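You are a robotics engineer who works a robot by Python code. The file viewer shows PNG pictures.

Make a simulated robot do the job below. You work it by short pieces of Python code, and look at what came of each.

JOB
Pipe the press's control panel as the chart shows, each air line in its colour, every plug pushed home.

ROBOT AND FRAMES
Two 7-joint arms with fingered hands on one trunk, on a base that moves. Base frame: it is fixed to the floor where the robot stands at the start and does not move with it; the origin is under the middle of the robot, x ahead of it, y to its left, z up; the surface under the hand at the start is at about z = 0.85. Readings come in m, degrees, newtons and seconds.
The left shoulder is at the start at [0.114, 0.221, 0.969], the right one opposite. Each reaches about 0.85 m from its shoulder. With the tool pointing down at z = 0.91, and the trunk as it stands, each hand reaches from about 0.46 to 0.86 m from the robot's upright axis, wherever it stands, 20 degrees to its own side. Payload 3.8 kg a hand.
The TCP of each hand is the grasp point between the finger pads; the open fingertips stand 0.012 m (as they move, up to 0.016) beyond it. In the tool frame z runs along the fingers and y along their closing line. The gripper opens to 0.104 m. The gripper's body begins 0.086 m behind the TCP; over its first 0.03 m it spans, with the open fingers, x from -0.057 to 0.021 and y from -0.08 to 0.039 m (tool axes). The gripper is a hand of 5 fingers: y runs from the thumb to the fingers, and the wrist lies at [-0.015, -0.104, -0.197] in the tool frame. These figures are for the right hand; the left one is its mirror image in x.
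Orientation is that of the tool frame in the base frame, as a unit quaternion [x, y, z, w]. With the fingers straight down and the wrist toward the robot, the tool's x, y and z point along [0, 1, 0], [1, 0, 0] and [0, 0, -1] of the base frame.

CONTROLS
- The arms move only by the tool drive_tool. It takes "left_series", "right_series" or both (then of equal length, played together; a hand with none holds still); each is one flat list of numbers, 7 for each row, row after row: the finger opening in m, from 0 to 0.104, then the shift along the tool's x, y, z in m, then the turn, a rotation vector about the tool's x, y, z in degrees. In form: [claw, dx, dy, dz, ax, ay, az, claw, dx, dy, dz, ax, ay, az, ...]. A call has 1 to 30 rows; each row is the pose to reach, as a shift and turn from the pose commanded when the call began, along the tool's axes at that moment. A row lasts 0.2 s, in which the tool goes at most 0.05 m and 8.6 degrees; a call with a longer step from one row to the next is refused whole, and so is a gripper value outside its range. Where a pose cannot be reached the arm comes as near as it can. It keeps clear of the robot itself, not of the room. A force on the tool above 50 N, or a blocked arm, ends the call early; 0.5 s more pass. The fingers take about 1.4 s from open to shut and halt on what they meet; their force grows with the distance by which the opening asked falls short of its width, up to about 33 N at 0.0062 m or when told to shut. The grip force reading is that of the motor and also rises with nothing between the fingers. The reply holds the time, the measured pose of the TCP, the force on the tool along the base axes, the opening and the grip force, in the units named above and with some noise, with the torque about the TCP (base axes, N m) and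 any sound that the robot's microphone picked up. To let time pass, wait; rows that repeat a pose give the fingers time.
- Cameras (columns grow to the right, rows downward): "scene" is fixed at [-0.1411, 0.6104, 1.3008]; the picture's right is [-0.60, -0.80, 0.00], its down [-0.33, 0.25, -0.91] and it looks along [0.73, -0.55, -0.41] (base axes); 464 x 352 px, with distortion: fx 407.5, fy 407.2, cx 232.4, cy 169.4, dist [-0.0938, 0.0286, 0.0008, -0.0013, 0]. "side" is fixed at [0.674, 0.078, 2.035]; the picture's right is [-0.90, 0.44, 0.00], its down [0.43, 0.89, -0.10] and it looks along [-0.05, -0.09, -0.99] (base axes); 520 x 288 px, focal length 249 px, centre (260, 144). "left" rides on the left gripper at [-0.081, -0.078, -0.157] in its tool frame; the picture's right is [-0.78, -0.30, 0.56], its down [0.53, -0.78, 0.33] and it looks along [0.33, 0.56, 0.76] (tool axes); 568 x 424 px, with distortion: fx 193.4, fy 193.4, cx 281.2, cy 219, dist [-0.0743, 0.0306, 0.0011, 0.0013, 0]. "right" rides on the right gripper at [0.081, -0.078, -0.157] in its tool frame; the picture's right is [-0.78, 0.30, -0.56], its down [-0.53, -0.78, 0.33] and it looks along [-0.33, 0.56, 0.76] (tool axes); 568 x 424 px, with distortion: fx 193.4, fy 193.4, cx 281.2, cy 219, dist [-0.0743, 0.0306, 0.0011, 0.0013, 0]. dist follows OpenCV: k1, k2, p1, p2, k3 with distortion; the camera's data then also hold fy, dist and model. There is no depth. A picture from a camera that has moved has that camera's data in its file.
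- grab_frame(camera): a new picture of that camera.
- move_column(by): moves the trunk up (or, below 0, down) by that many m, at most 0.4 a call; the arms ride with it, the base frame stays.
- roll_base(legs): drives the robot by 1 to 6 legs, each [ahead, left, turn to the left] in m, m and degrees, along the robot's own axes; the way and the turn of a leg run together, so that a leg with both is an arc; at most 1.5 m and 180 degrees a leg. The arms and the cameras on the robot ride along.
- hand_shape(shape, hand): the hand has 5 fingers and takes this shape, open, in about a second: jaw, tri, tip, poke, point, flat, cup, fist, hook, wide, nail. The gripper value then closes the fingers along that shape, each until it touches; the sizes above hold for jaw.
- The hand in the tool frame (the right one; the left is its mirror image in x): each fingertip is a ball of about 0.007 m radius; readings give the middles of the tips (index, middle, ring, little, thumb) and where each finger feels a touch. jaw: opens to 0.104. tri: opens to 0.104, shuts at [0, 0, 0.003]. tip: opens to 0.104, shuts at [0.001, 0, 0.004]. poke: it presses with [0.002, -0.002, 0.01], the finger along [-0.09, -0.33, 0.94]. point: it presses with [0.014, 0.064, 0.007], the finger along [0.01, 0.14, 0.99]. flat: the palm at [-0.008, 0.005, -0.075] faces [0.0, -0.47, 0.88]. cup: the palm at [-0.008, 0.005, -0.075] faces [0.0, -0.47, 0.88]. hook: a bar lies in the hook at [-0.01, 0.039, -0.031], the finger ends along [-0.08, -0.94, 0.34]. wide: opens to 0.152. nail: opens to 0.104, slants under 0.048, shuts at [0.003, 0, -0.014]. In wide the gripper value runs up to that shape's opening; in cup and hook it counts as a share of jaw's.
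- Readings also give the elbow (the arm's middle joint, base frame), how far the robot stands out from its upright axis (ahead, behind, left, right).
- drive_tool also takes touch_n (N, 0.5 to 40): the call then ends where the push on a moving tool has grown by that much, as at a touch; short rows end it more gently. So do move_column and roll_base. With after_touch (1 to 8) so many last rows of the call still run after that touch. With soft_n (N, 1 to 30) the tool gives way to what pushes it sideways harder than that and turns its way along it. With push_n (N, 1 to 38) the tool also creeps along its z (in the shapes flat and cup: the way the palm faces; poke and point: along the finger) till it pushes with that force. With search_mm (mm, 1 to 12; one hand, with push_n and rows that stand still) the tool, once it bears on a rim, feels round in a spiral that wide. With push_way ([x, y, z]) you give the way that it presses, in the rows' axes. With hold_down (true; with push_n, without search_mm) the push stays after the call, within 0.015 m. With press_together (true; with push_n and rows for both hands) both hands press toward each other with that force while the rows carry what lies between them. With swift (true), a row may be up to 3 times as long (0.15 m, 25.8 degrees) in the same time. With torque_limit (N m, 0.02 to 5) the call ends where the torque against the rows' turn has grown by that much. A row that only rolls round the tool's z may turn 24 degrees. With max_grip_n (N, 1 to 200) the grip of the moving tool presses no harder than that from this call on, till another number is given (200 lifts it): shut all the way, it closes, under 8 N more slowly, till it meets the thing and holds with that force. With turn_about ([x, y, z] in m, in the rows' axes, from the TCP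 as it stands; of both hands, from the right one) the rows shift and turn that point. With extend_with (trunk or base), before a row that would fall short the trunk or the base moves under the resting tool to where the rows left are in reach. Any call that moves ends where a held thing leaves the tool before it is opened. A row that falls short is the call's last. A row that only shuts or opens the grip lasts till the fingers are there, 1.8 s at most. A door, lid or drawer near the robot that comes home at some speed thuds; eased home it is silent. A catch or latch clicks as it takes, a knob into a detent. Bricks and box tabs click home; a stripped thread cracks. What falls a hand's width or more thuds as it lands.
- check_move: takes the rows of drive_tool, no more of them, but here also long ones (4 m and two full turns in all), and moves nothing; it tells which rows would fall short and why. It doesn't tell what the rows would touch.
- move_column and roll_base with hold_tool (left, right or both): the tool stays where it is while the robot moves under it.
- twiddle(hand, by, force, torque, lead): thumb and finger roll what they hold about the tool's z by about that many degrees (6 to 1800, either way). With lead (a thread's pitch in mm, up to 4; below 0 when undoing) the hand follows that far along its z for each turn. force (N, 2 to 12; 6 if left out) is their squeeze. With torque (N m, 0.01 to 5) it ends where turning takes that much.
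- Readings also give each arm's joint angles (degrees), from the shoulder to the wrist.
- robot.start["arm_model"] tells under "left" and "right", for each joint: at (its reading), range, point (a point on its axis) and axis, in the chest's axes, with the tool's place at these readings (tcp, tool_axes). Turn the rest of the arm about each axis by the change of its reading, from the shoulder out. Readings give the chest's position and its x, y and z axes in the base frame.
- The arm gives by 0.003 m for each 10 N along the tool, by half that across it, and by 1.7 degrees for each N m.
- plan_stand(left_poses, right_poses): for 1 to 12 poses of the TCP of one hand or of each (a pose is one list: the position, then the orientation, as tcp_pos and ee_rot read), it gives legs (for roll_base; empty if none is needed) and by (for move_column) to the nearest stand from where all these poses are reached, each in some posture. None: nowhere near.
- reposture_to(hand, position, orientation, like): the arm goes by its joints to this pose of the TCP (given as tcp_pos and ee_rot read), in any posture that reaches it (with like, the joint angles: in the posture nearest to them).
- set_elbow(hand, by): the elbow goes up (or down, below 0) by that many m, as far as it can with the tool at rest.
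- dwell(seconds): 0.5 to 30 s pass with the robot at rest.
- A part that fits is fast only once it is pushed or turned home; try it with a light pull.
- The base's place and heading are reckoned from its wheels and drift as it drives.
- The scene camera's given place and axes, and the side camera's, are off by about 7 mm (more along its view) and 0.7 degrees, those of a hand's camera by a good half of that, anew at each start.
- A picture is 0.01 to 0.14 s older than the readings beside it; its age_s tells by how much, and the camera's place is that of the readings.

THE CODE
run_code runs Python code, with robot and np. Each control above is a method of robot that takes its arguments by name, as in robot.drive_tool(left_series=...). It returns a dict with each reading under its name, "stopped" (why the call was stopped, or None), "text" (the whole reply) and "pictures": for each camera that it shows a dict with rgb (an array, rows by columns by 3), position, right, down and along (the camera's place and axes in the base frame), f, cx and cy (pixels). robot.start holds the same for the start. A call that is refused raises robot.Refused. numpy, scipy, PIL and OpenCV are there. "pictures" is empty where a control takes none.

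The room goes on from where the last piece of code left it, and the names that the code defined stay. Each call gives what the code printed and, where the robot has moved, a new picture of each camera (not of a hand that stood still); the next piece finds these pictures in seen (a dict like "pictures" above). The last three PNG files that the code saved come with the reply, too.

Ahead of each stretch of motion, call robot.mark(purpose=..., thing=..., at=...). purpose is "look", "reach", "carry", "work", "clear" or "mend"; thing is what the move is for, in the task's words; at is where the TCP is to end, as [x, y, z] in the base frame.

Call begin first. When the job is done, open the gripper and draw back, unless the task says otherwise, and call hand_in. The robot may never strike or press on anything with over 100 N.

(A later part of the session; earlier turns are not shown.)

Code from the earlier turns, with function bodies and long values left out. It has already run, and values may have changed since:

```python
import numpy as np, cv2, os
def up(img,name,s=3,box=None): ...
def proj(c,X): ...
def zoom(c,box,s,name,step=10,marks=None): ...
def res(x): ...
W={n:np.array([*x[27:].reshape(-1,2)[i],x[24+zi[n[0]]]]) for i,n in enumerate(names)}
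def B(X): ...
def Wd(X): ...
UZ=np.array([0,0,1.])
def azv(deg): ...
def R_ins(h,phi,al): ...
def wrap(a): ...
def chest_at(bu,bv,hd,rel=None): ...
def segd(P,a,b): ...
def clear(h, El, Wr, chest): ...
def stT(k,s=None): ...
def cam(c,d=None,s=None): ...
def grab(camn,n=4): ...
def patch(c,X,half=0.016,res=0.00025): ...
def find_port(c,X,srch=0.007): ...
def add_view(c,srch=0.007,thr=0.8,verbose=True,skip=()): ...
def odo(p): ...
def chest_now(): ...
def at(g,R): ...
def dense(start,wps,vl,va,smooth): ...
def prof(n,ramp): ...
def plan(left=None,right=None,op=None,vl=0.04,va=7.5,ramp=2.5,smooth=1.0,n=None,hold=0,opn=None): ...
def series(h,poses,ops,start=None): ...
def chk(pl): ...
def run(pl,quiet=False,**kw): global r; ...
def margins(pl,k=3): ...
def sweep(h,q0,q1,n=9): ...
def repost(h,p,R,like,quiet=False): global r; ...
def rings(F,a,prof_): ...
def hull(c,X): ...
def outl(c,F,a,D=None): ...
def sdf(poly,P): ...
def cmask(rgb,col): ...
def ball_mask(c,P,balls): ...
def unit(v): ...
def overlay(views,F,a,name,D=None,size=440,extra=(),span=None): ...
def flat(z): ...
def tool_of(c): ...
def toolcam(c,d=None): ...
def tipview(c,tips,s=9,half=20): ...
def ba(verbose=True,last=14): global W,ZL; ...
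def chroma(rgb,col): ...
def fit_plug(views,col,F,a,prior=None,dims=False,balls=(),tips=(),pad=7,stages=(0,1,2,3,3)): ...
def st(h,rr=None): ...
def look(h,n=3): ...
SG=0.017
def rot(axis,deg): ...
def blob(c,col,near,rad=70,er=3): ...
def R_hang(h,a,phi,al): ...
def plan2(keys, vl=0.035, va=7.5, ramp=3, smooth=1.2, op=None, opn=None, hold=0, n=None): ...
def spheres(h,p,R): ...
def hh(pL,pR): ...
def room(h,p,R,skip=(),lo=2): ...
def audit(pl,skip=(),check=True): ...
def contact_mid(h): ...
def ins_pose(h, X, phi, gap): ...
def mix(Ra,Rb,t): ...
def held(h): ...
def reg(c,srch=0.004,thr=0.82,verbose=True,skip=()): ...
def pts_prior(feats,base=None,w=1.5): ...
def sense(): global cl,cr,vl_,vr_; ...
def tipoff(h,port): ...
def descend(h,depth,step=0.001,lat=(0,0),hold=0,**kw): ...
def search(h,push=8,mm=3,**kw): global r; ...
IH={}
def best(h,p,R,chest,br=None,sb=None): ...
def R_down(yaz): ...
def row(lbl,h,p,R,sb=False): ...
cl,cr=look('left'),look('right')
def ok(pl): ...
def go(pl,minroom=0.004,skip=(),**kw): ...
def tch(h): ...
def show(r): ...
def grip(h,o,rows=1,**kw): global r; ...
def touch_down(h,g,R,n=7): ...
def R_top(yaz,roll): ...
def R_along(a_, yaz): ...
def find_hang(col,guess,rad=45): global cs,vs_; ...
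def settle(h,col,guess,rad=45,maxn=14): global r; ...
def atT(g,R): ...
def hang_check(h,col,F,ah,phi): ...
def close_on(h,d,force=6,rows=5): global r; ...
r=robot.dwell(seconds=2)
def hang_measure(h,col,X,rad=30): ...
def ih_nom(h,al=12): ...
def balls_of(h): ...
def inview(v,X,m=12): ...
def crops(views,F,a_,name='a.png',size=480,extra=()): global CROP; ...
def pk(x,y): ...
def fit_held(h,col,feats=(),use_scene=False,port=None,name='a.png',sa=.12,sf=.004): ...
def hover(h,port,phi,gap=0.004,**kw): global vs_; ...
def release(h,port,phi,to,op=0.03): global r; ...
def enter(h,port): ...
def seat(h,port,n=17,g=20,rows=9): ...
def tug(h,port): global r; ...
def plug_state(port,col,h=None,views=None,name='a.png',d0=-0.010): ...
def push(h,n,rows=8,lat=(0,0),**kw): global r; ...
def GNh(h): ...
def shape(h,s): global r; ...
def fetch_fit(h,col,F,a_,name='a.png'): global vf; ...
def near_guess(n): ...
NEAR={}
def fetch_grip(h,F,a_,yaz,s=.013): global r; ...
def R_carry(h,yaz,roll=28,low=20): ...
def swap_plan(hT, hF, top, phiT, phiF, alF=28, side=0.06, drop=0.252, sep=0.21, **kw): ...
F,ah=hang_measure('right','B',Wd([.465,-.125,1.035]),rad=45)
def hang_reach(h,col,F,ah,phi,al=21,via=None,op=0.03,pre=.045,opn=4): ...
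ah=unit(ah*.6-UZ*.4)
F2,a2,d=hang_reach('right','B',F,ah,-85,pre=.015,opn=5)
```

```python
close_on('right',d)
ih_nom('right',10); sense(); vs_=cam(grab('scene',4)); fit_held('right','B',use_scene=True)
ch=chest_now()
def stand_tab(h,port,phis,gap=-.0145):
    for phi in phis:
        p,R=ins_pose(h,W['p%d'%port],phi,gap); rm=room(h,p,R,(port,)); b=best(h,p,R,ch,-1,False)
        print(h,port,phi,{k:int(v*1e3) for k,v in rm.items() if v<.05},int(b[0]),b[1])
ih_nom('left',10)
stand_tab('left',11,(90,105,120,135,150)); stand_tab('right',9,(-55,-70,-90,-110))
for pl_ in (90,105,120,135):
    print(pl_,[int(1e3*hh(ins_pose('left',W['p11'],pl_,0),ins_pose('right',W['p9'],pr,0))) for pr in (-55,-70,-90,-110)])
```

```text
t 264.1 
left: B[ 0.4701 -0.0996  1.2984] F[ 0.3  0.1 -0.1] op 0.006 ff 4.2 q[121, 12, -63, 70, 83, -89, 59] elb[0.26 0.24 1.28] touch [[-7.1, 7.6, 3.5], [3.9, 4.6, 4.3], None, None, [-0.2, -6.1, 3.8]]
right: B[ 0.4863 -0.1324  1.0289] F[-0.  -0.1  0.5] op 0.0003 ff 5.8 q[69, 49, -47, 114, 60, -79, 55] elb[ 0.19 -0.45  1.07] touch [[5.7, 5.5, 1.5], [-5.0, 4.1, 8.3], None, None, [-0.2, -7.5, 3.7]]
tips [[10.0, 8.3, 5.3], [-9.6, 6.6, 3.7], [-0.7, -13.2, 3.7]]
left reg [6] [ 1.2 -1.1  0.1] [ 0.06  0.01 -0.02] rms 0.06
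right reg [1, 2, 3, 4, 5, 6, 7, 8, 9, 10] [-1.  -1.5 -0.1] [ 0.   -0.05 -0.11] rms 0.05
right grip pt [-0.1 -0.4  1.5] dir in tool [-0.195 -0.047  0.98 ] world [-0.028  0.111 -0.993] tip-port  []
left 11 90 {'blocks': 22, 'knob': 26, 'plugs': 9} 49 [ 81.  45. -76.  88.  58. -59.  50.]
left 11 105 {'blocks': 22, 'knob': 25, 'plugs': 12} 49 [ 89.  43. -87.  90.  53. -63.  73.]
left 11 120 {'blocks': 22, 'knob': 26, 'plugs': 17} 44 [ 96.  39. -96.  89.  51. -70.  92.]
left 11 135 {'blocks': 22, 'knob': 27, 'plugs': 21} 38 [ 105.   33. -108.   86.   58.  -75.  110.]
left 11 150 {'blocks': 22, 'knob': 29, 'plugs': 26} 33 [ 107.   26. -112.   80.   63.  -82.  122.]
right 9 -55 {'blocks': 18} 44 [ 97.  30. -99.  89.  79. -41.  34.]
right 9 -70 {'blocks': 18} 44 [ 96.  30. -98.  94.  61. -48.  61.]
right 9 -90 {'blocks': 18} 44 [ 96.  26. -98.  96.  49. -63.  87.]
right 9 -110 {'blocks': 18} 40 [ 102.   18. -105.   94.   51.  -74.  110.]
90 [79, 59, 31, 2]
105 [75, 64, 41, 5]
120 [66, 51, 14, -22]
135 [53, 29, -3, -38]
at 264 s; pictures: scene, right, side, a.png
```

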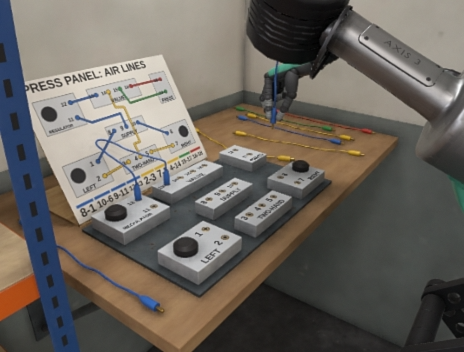

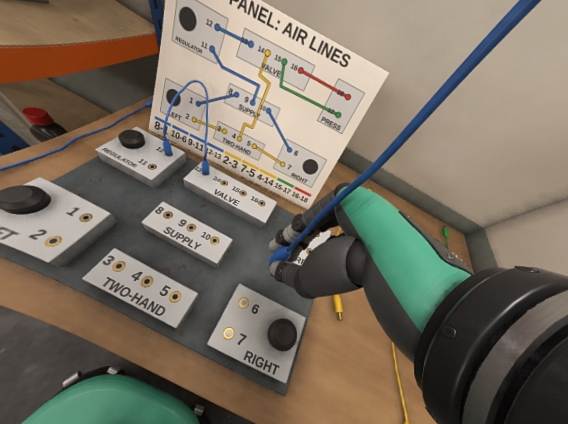

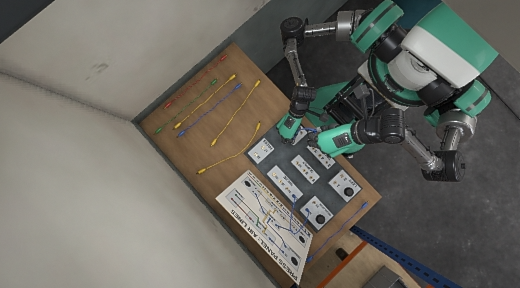

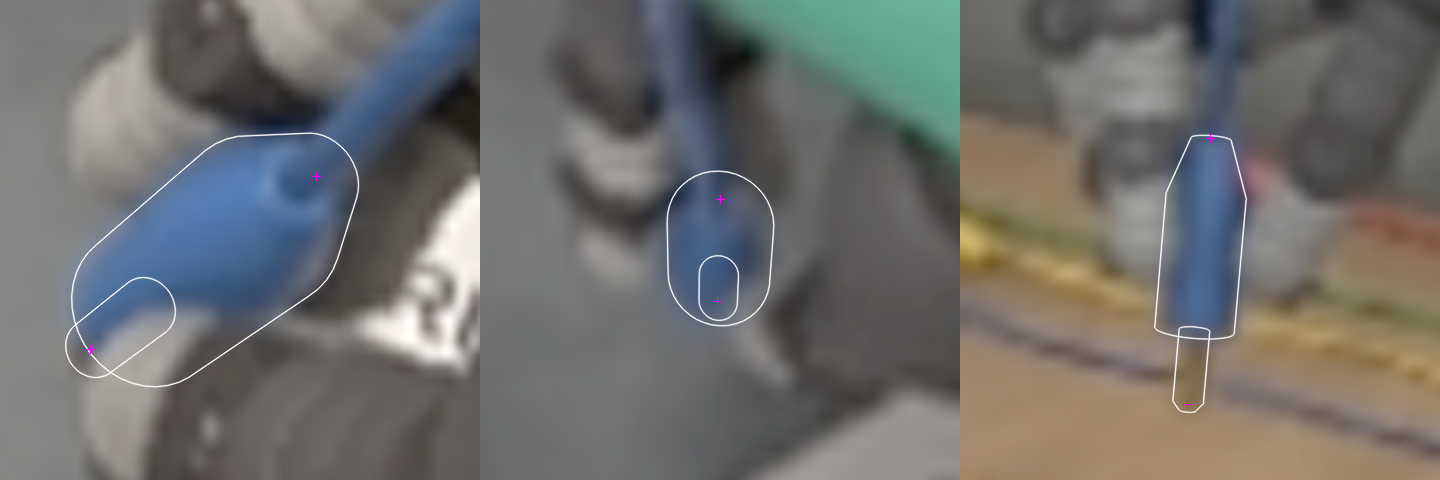

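```python
ih_nom('left',10); IH['left']=(IH['left'][0]+[0,-.001,.002],IH['left'][1])
PH={'left':130,'right':-65}
def tipat(h,X,phi): return ins_pose(h,Wd(X),phi,0)
P11,P9=B(W['p11']),B(W['p9'])
keys=[{'left':tipat('left',[.51,.03,1.18],100),'right':tipat('right',[.495,-.115,1.0],-80)},
      {'left':tipat('left',P11+[-.03,0,.10],125),'right':tipat('right',P9+[0,-.04,.075],-68)},
      {'left':tipat('left',P11+[0,0,.025],130),'right':tipat('right',P9+[0,-.015,.04],-65)}]
pl=plan2(keys,vl=.03,ramp=4,hold=1); audit(pl)
```

```text
left {'wall': 323, 'rack': 158, 'bench': 98, 'blocks': 64, 'chart': 124, 'knob': 57, 'plugs': 35}
right {'wall': 367, 'rack': 357, 'bench': 107, 'blocks': 73, 'chart': 175, 'knob': 131, 'plugs': 109}
hands [73, 71, 80, 98, 109, 96, 81, 77, 62, 57, 57]
span [266, 254, 237, 227, 212, 194, 182, 176, 169, 165, 165]
left [35, 33, 34, 38, 37, 39, 39]
right [30, 32, 35, 40, 45, 48, 49]
rows 21 ['every row is in reach']
at 264 s; pictures: scene, side
```

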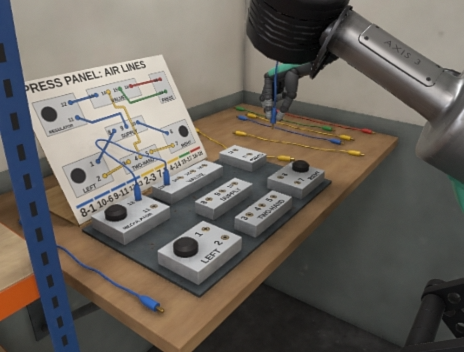

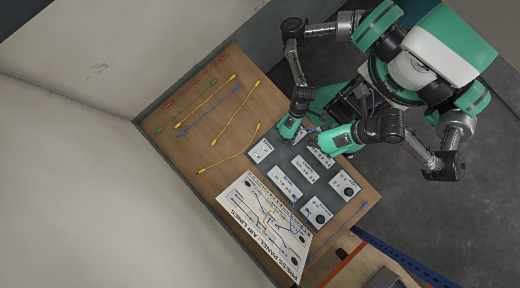

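```python
robot.mark(purpose='carry',thing='blue air line to ports 11 and 9',at=odo(keys[-1]['left'][0]))
go(pl,max_grip_n=12)
sense(); vs_=cam(grab('scene',4)); fit_held('left','B',port=11,use_scene=True); fit_held('right','B',port=9,name='b.png',use_scene=False)
```

```text
t 268.6 
left: B[0.585  0.1463 0.9478] F[ 0.2  0.  -1. ] op 0.0051 ff 8.0 q[95, 37, -89, 89, 50, -83, 97] elb[0.25 0.36 1.15] touch [[-5.4, 6.5, 2.6], [4.2, 5.7, 6.2], None, None, [-1.3, -6.4, 3.5]]
right: B[ 0.5215 -0.0074  0.9593] F[-0.2 -0.4 -0.2] op 0.0017 ff 11.7 q[72, 28, -59, 95, 54, -70, 37] elb[ 0.25 -0.35  1.05] touch [[6.1, 5.0, 4.8], [-5.1, 4.4, 6.6], None, None, [-1.3, -6.4, 2.9]]
left miss [-2.4  3.  -1. ] 0.67
right miss [0.  0.4 0.2] 0.31
left reg [1, 8, 9, 11, 14] [ 0.5 -0.5  0.8] [ 0.01  0.   -0.04] rms 0.09
right reg [1, 2, 3, 4, 5, 6, 8, 9, 10, 11, 17] [-0.3  0.3 -0.1] [-0.    0.01  0.01] rms 0.07
left grip pt [-2.   1.   6.8] dir in tool [ 0.165 -0.018  0.986] world [-0.013 -0.009 -1.   ] tip-port [-3.   2.8 27.1] []
right grip pt [ 0.1 -0.1  1.5] dir in tool [-0.193 -0.044  0.98 ] world [ 0.006  0.002 -1.   ] tip-port [ -1.  -13.6  39.9] []
at 269 s; pictures: scene, right, left, side, a.png, b.png
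```

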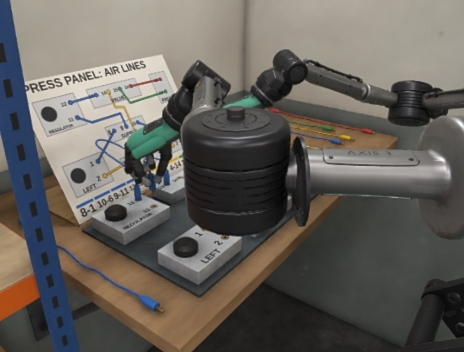

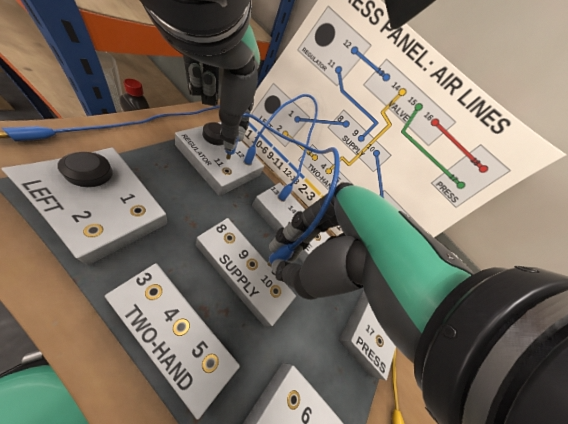

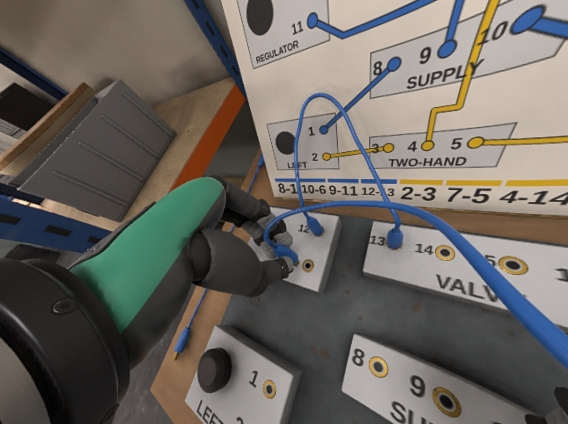

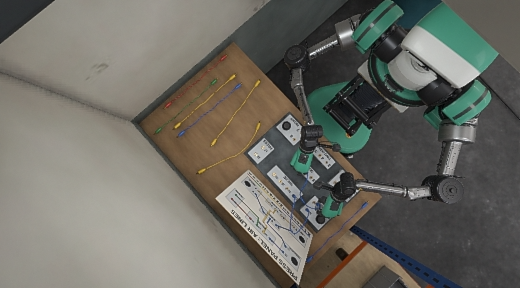

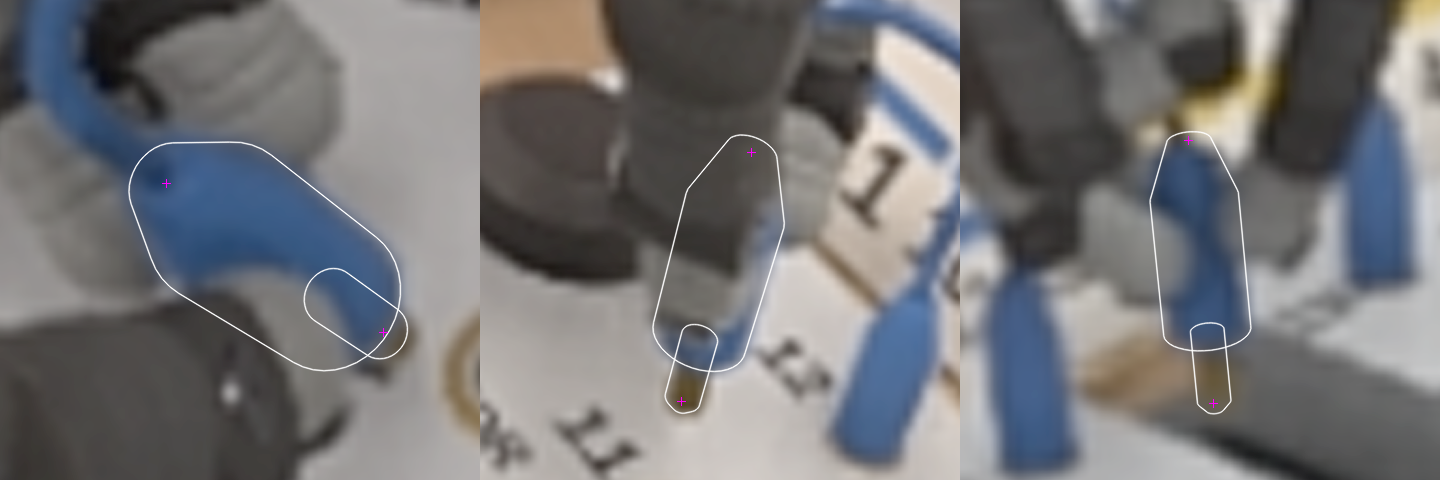

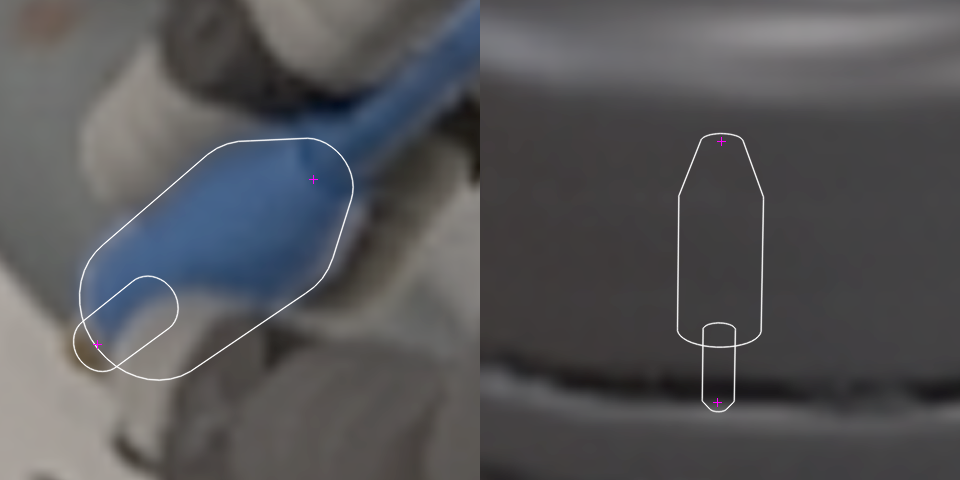

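```python
fit_held('left','B',port=11,use_scene=True)
fit_held('left','B',port=11,feats=[(-.034,155,176),(.0135,684,402),(.0135,390,337)],use_scene=True,name='b.png')
hover('left',11,130)
fit_held('left','B',port=11,use_scene=True,sa=.02,sf=.002)
```

```text
left grip pt [-2.   1.1  6.9] dir in tool [ 0.166 -0.023  0.986] world [-0.018 -0.012 -1.   ] tip-port [-3.1  2.7 27.1] []
left grip pt [-1.6  1.6  7. ] dir in tool [ 0.138 -0.059  0.989] world [-0.027 -0.056 -0.998] tip-port [-3.2  1.9 27. ] [[0.0, 0.1], [0.1, -0.2], [0.0, 0.1]]
left room {'plugs': 28}
hands 37
t 269.8 
left: B[0.5871 0.143  0.9295] F[ 0.2 -0.5  0.6] op 0.0049 ff 8.0 q[95, 35, -92, 88, 47, -83, 100] elb[0.26 0.35 1.14] touch [[-5.5, 6.4, 2.9], [4.9, 5.4, 6.2], None, None, [-1.1, -6.2, 3.1]]
right: B[ 0.52   -0.0068  0.9591] F[0.1 0.2 0.2] op 0.0017 ff 11.7 q[72, 28, -59, 95, 54, -70, 37] elb[ 0.25 -0.35  1.05] touch [[6.1, 4.8, 5.6], [-5.3, 4.1, 7.5], None, None, [-1.0, -5.2, 2.9]]
left reg [1, 8, 15] [-0.5 -0.3 -0.3] [-0.02 -0.01 -0.01] rms 0.05
right reg [1, 2, 3, 4, 5, 6, 8, 9, 10, 17] [-0.4  0.1 -0.2] [0.   0.01 0.01] rms 0.07
tip-port [ 0.6 -0.4  4.9]
left grip pt [-1.5  1.6  6.7] dir in tool [ 0.138 -0.061  0.989] world [-0.003 -0.008 -1.   ] tip-port [ 0.5 -0.3  5.1] []
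at 270 s; pictures: scene, left, side, b.png, a.png
```

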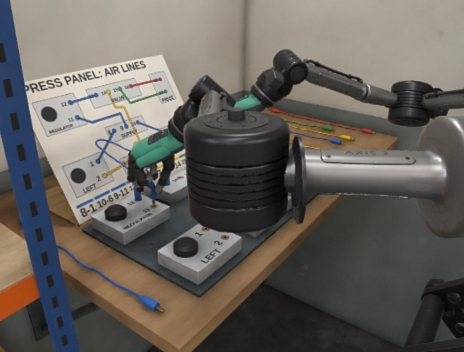

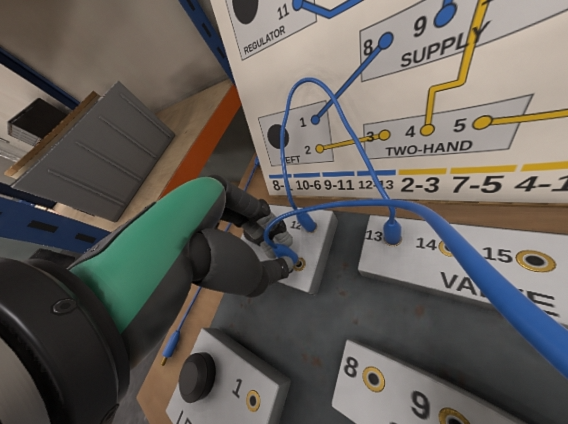

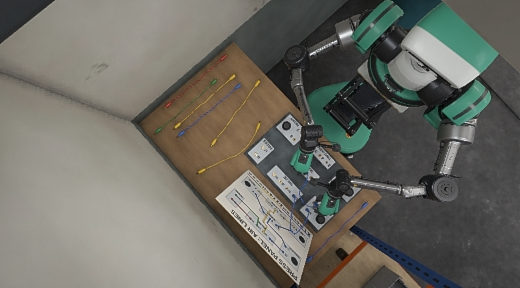

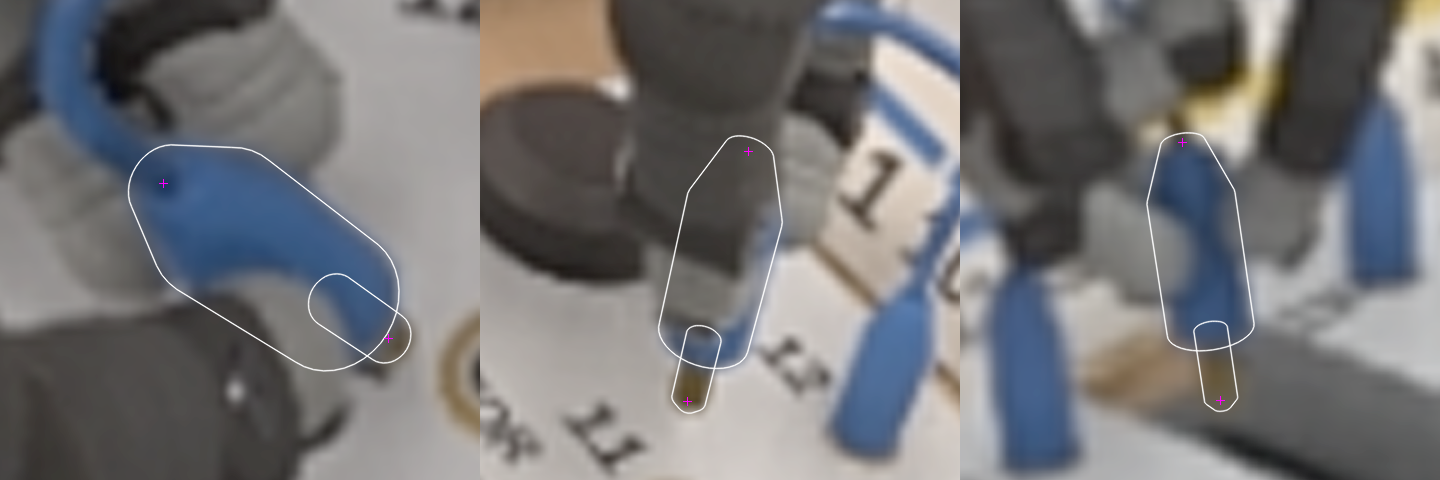

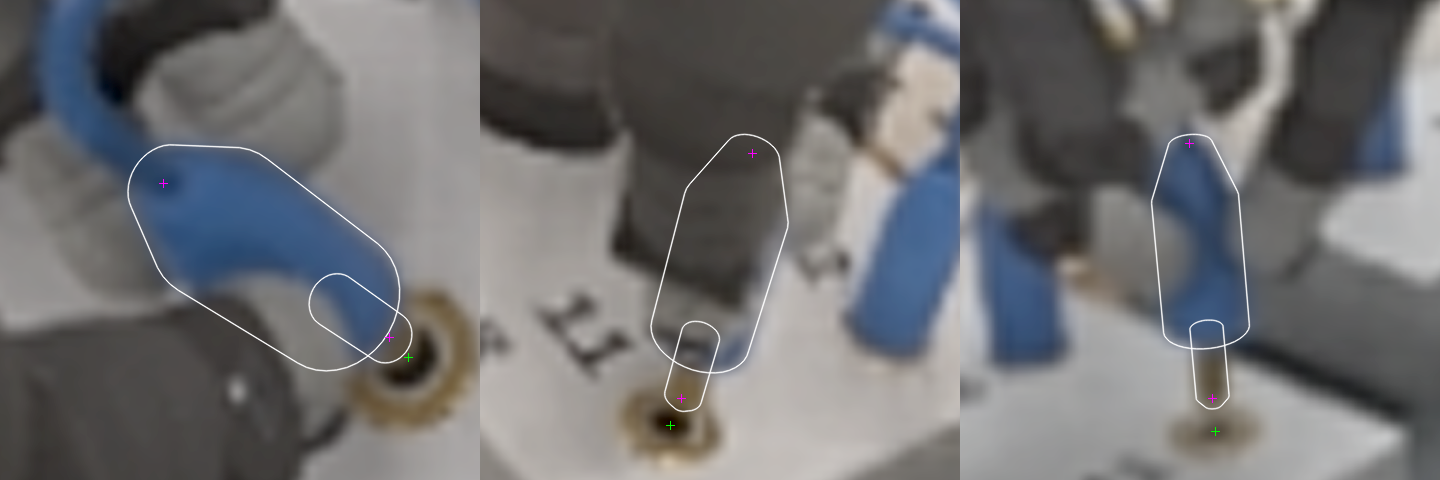

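```python
def laty(h,mm):
    y=B(st(h)[1][:,1]); y=unit(y*[1,1,0]); return (y[0]*mm,y[1]*mm)
if enter('left',11):
    push('left',18,8,lat=laty('left',-1.),max_grip_n=15); print('depth',tipoff('left',11).round(1))
```

```text
entered [-1.7  1.  -7.9] [0.3 1.6 3.8]  0.0054 [[-6.5, 6.5, 3.3], [4.6, 4.5, 10.2], None, None, [-1.1, -4.9, 3.3]]
t 274.6 
left: B[0.5851 0.1442 0.9083] F[-1.1  2.3 16.2] op 0.0049 ff 14.9 q[92, 35, -93, 88, 44, -81, 102] elb[0.25 0.34 1.13] touch [[-7.5, 6.4, 2.9], [3.6, 5.1, 10.3], None, None, [-0.9, -5.5, 3.6]]
right: B[ 0.5179 -0.0069  0.9594] F[-0.4  0.3 -0.2] op 0.0017 ff 11.5 q[72, 28, -59, 95, 54, -70, 37] elb[ 0.25 -0.35  1.05] touch [[5.8, 4.4, 5.6], [-5.2, 4.0, 7.1], None, None, [-1.3, -6.6, 3.0]]
EXTRA ['heard: snap']
depth [ -0.9   1.2 -15.6]
at 275 s; pictures: scene, left, side
```

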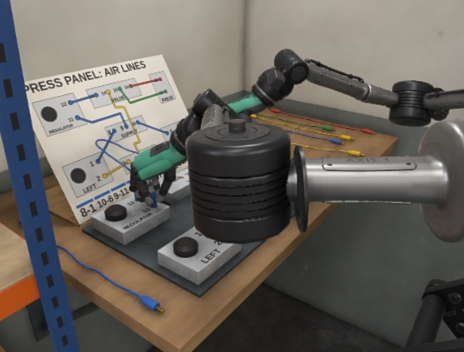

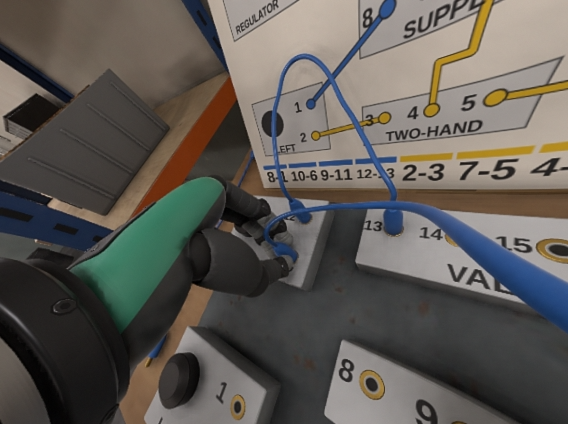

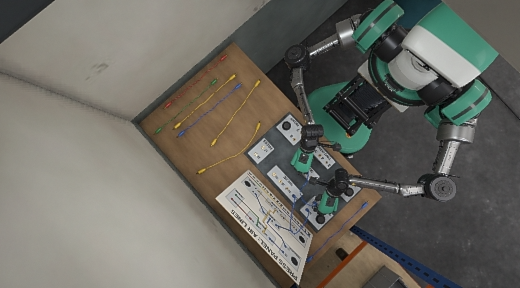

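```python
if tug('left',11):
    to=(Wd([.50,.19,.975]),R_ins('left',95,21))
    w=release('left',11,130,to)
    go(plan(left=w,right=[tipat('right',P9+[0,0,.02],-65)],vl=.025,smooth=.7,hold=1),skip=(11,),minroom=0)
    sense(); vs_=cam(grab('scene',4)); plug_state(11,'B',d0=-.014,name='b.png'); fit_held('right','B',port=9)
```

```text
tug [-2.   2.6 -4.5] [ -0.4  -0.2 -15.7] 0.0056 []
released 0.03 None
left room {'blocks': 25, 'plugs': 26}
hands 28
t 281.4 
left: B[0.5016 0.189  0.9772] F[-0.4  0.1  0.5] op 0.03 ff 0.0 q[94, 69, -85, 112, 71, -54, 61] elb[0.13 0.46 1.14]
right: B[0.5202 0.0073 0.9388] F[-0.6 -0.2 -0.4] op 0.0017 ff 12.0 q[71, 25, -60, 94, 52, -69, 38] elb[ 0.25 -0.35  1.04] touch [[6.4, 4.7, 5.2], [-4.8, 5.0, 7.2], None, None, [-1.5, -5.9, 3.3]]
left miss [ 1.6 -1.   2.2] 0.34
right miss [-1.   0.4 -0.2] 0.42
left reg [1, 2, 3, 4, 5, 8, 9, 14, 15] [-0.7 -1.6  0.1] [-0.   -0.02 -0.05] rms 0.09
right reg [1, 2, 3, 4, 5, 8, 9, 10] [-1.1  0.   0.2] [ 0.01 -0.01 -0.03] rms 0.08
port 11 face over ring 0.1 mm lean [-0.8 -1. ]
right grip pt [0.1 1.  1.1] dir in tool [-0.186 -0.083  0.979] world [-0.037 -0.012 -0.999] tip-port [-1.2  0.9 21.5] []
at 281 s; pictures: scene, right, left, side, b.png, a.png
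```

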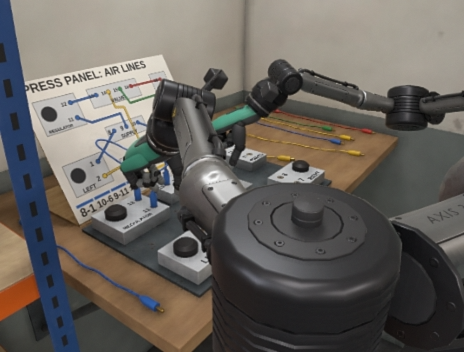

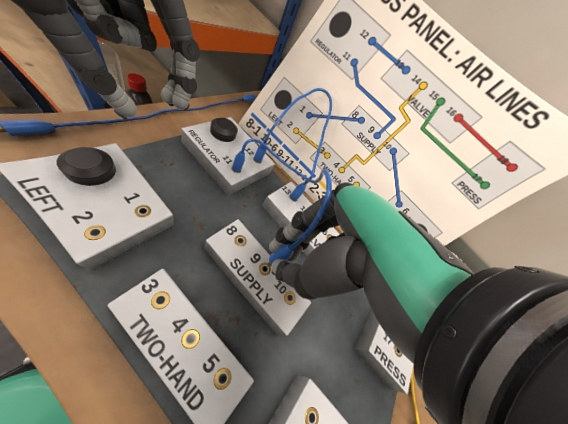

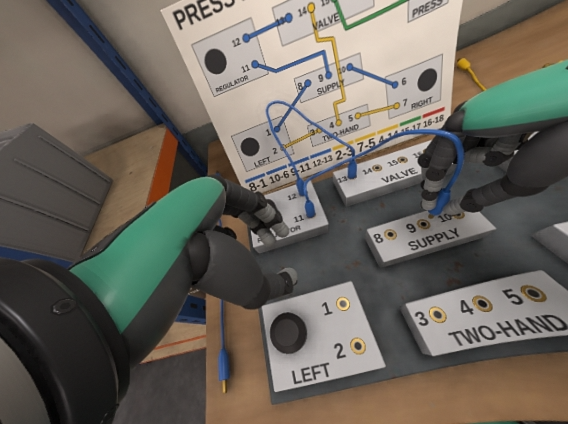

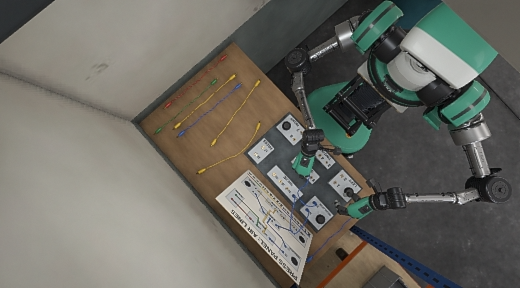

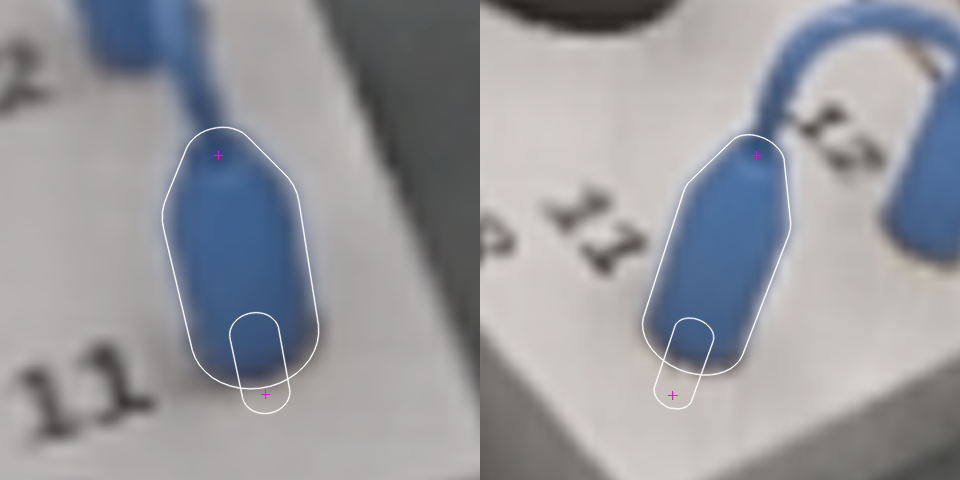

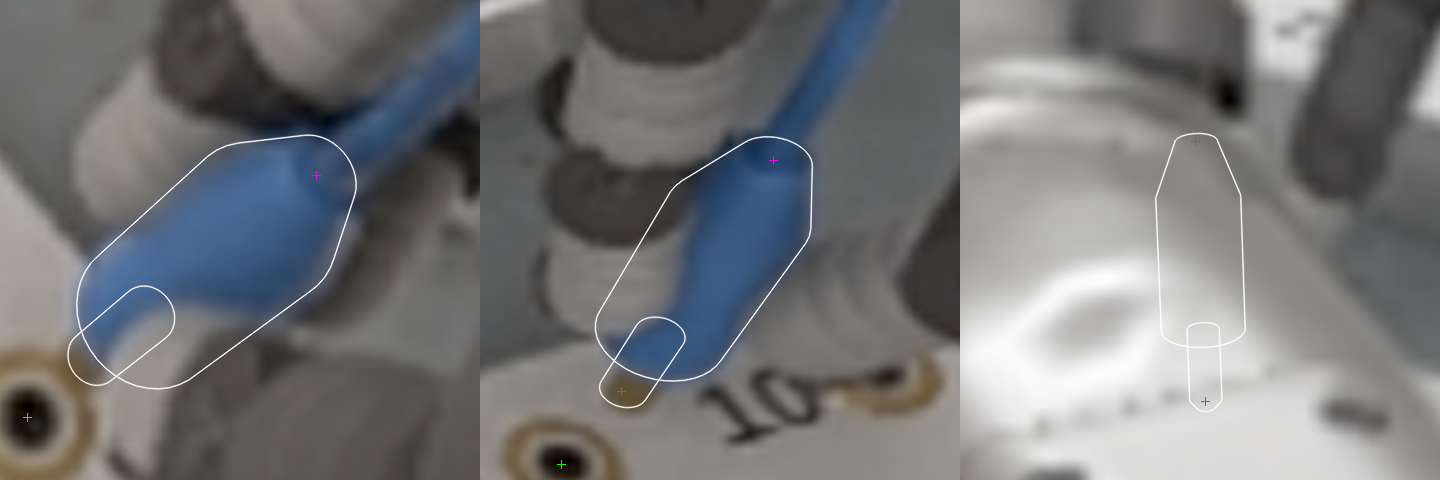

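```python
fit_held('right','B',port=9,feats=[(-.034,320,173),(-.034,774,158),(.0135,629,394)],name='b.png')
hover('right',9,-65)
fit_held('right','B',port=9,sa=.02,sf=.002)
```

```text
right grip pt [0.1 0.9 0.8] dir in tool [-0.185 -0.103  0.977] world [-0.056 -0.02  -0.998] tip-port [-1.9  0.6 21.8] [[-0.0, -0.0], [-0.1, -0.0], [-0.1, 0.0]]
t 282.5 
left: B[0.5007 0.188  0.9772] F[ 0.5  0.5 -0.1] op 0.03 ff 0.0 q[94, 69, -85, 112, 71, -54, 61] elb[0.13 0.46 1.14]
right: B[0.5206 0.0065 0.9223] F[ 0.5  0.4 -0.4] op 0.0017 ff 12.2 q[68, 27, -61, 96, 47, -65, 39] elb[ 0.25 -0.35  1.03] touch [[6.4, 4.6, 4.5], [-5.1, 5.0, 7.3], None, None, [-1.0, -6.0, 3.2]]
left reg [1, 2, 3, 4, 5, 8, 14, 15] [-0.6 -1.5  0. ] [-0.01 -0.03 -0.06] rms 0.08
right reg [1, 2, 3, 4, 5, 8] [-0.6  0.8 -0.1] [0.01 0.   0.03] rms 0.08
tip-port [ 0.9 -0.5  3. ]
right grip pt [0.1 0.8 1.1] dir in tool [-0.185 -0.103  0.977] world [-0.006 -0.003 -1.   ] tip-port [ 0.9 -0.5  2.8] []
at 283 s; pictures: scene, right, side, b.png, a.png
```

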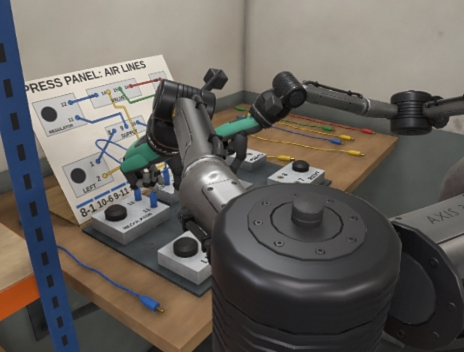

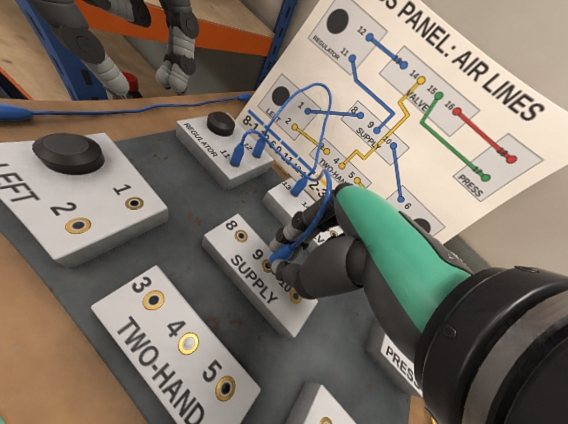

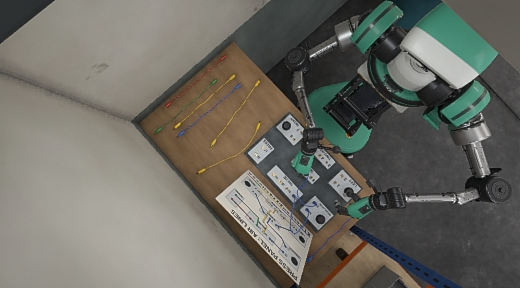

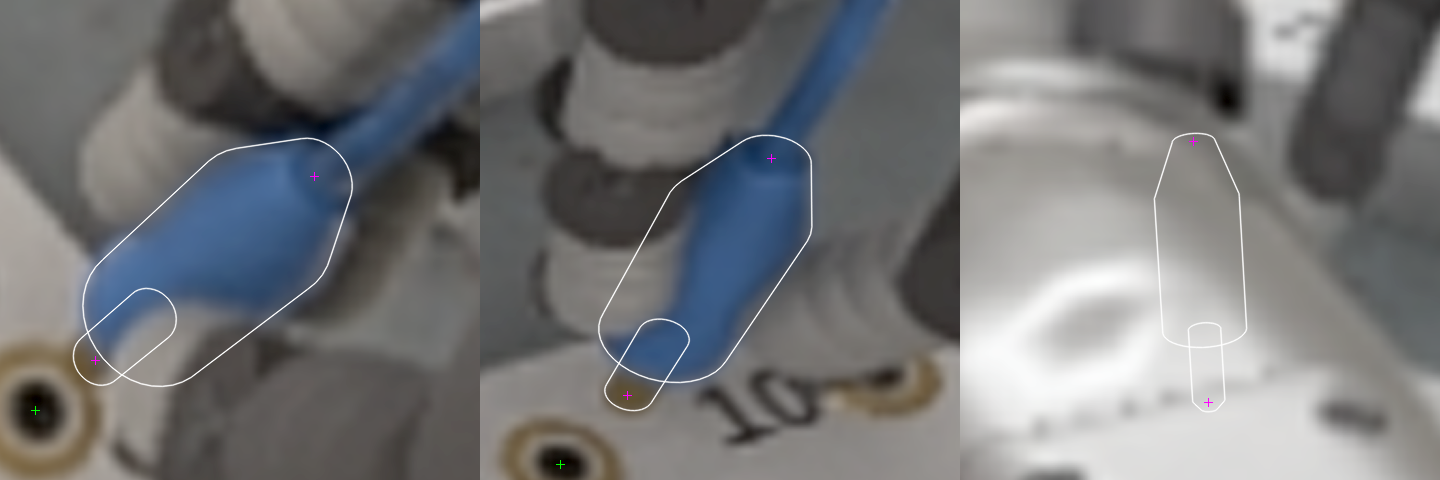

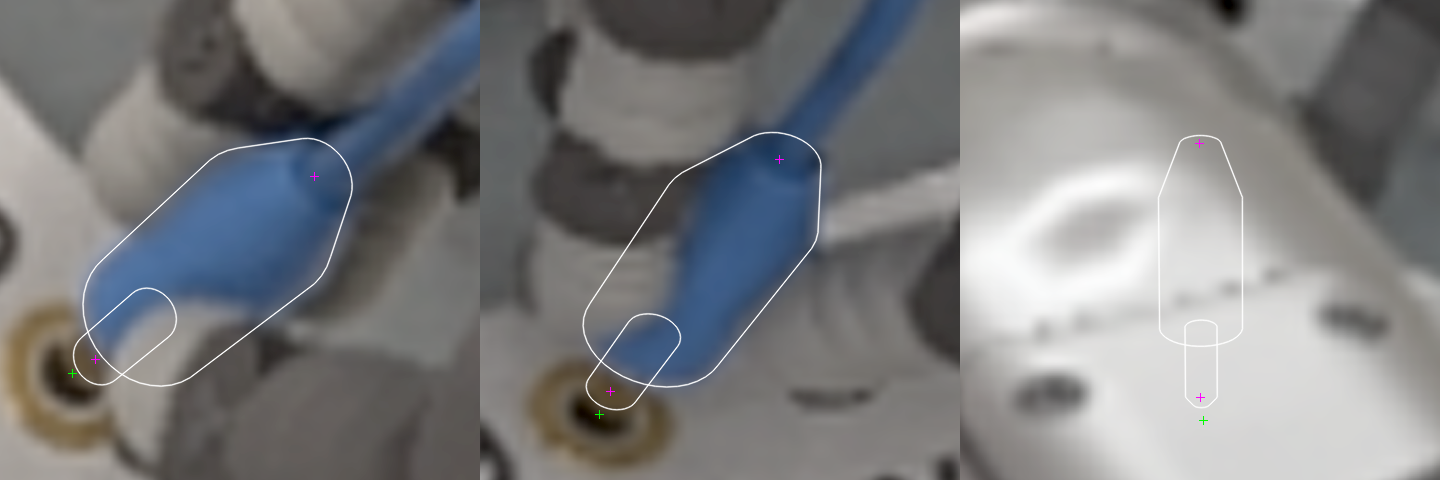

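```python
if enter('right',9):
    push('right',18,8,lat=laty('right',-1.),max_grip_n=15); print('depth',tipoff('right',9).round(1))
```

```text
entered [ 0.4 -1.4 -7.3] [ 0.5 -0.6  5.5]  0.0017 [[5.8, 5.0, 5.1], [-4.7, 5.7, 8.5], None, None, [-1.1, -6.2, 3.5]]
t 286.9 
left: B[0.499  0.1866 0.9783] F[ 0.  -0.9  0.6] op 0.03 ff 0.0 q[94, 69, -85, 112, 71, -54, 61] elb[0.13 0.46 1.14]
right: B[0.5208 0.0059 0.9002] F[ 2.2 -2.3 16.1] op 0.0022 ff 14.8 q[66, 27, -62, 96, 45, -62, 40] elb[ 0.24 -0.35  1.02] touch [[8.7, 4.7, 1.7], [-4.9, 5.2, 7.9], None, None, [-0.8, -5.1, 3.2]]
EXTRA ['heard: snap']
depth [  0.6  -0.7 -18.3]
at 287 s; pictures: scene, right, side
```

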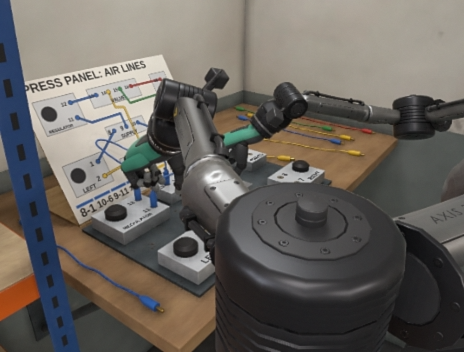

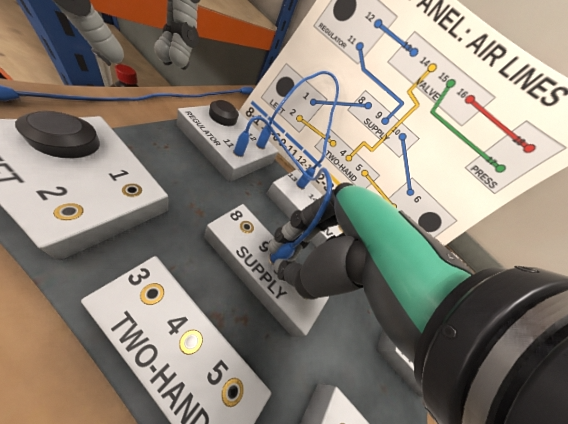

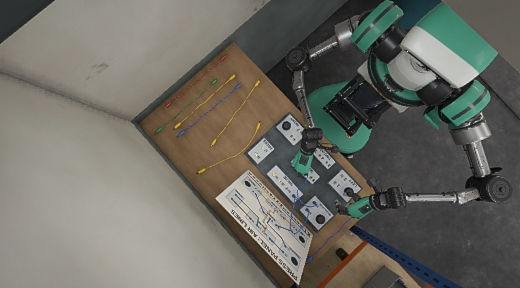

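```python
if tug('right',9):
    Rk=rot(Wd([1,0,0]),10)@R_down(-90); print('y',B(Rk[:,1]).round(2),'z',B(Rk[:,2]).round(2))
    to=(Wd([.425,-.60,.905]),Rk)
    w=release('right',9,-65,to); R0=w[0][1]
    wr=w[:2]+[(Wd([.51,-.16,1.0]),mix(R0,Rk,.2)),(Wd([.45,-.46,1.01]),mix(R0,Rk,.85)),(Wd([.427,-.585,.95]),Rk),to]
    WAIT=(Wd([.462,-.10,1.08]),R_ins('left',80,21))
    wl=[(Wd([.46,.16,1.07]),R_ins('left',90,21)),(Wd([.455,.03,1.10]),R_ins('left',85,21)),WAIT]
    pl=plan(right=wr,left=wl,vl=.04,smooth=.9,ramp=4,hold=1); audit(pl,skip=(9,))
```

```text
tug [ 1.7 -0.6 -6.6] [ -0.7  -0.5 -17.2] 0.0016 []
y [ 0.   -0.98 -0.17] z [ 0.    0.17 -0.98]
released 0.0313 None
left {'wall': 404, 'rack': 98, 'bench': 126, 'blocks': 92, 'chart': 207, 'knob': 76, 'plugs': 94}
right {'wall': 31, 'rack': 344, 'bench': 51, 'blocks': 17, 'chart': 151, 'knob': 98, 'plugs': 84}
hands [124, 138, 172, 205, 228, 248, 273, 301, 313, 341, 371, 378, 378]
left [31, 28, 26, 26, 28, 31, 36, 41, 42]
right [42, 44, 34, 30, 31, 33, 33, 33, 33]
rows 25 ['every row is in reach']
at 291 s; pictures: scene, right, side
```

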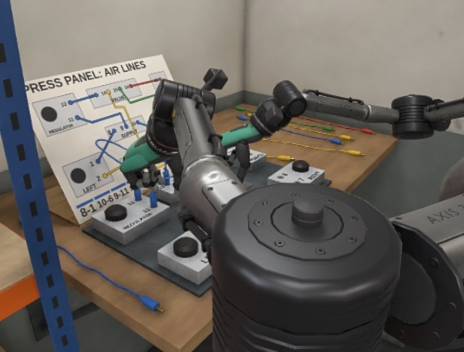

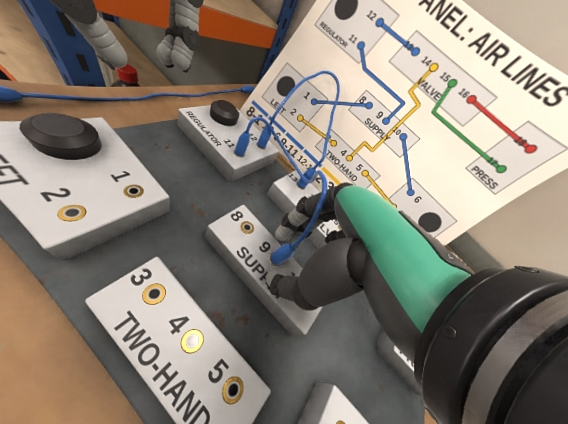

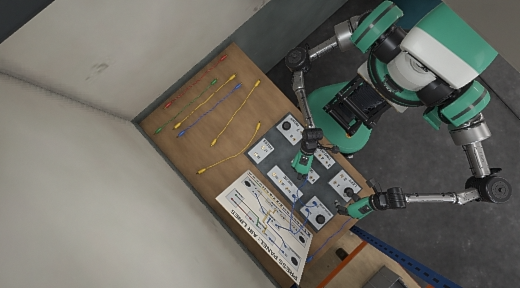

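```python
go(pl,skip=(9,),minroom=0)
robot.mark(purpose='reach',thing='red air line',at=odo(Wd([.428,-.616,.872])))
shape('right','nail'); r=robot.dwell(seconds=.5) if r['right_opening']<.1 else r; show(r); print(np.array(r['right_fingertips'])*1e3)
sense(); plug_state(9,'B',d0=-.014,name='b.png')
F,a_=fetch_fit('right','R',*NEAR['Rn'])
```

```text
right room {'blocks': 17}
t 296.0 
left: B[ 0.4593 -0.0984  1.0804] F[0.4 0.3 0.7] op 0.03 ff 0.0 q[106, 27, -81, 101, 73, -69, 75] elb[0.27 0.31 1.19]
right: B[ 0.4228 -0.6008  0.9054] F[ 0.5 -0.9 -0.1] op 0.0305 ff 0.0 q[56, 77, -45, 84, 54, -94, 92] elb[ 0.08 -0.52  1.11]
left miss [-2.7  1.6  0.4] 0.14
right miss [-2.2 -0.8  0.4] 0.15
t 297.7 
left: B[ 0.4594 -0.0983  1.0805] F[ 0.4 -1.2  0. ] op 0.03 ff 0.0 q[106, 27, -81, 102, 73, -69, 75] elb[0.27 0.31 1.19]
right: B[ 0.423  -0.6005  0.9055] F[-0.3 -0.6  0. ] op 0.0972 ff 0.0 q[56, 77, -45, 84, 54, -94, 92] elb[ 0.08 -0.52  1.11]
[[ -0.1  58.    2.1]
 [ -8.   -4.2 -46.9]
 [-24.9  -7.1 -55.6]
 [-35.7  -8.3 -62.3]
 [  0.  -59.2   2.2]]
left reg [1, 2, 3, 4, 5, 6, 7] [ 1.3 -1.7 -0.1] [ 0.02 -0.   -0.05] rms 0.05
right no ports
port 9 face over ring -701.6 mm lean [-17.6 -14.5]
plug [ 0.4117 -0.6573  0.858 ] az 179.2 in tool [-1.9 63.9 51.9]
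at 302 s; pictures: scene, right, left, side, b.png, a.png
```

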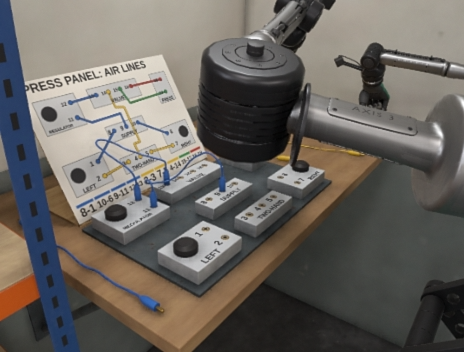

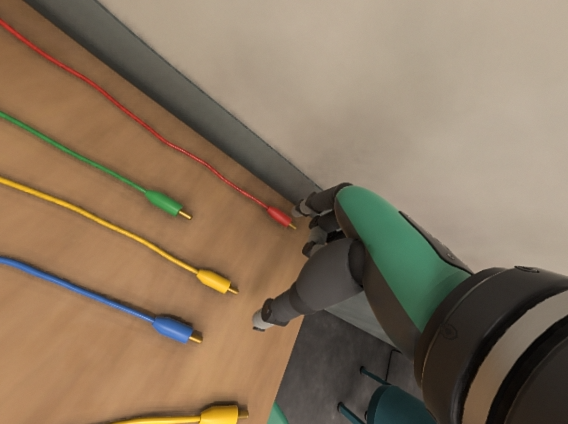

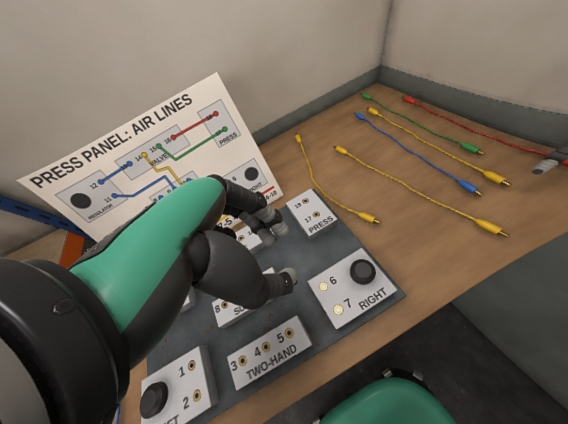

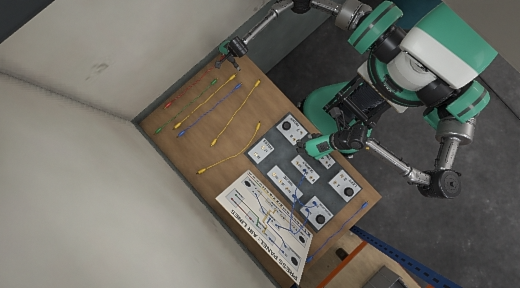

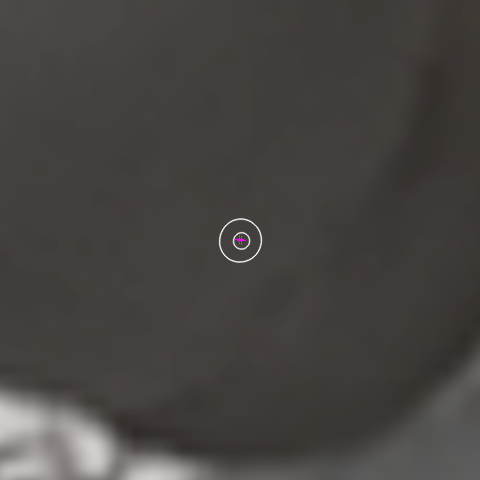

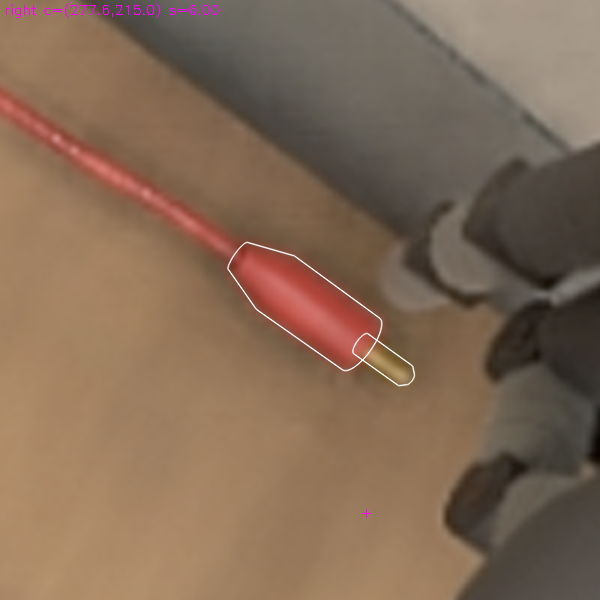

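```python
ms=[proj(vf,Wd([u,v,.851]))[0] for u in (.40,.43,.46,.5,.55,.6) for v in (-.689,-.68)]
zoom(vf,(170,110,370,250),6,'a.png',marks=ms)
p,R=st('right'); tip=np.array(r['right_fingertips'][0]); print(B(p+R@tip),B(p+R@np.array(r['right_fingertips'][4])))
vs_=cam(grab('scene',4)); plug_state(9,'B',views=[vs_],d0=-.014,name='b.png')
```

```text
[ 0.4237 -0.6584  0.8937] [ 0.4237 -0.5429  0.9141]
port 9 face over ring 0.7 mm lean [-0.1 -0.2]
at 305 s; pictures: a.png, b.png
```

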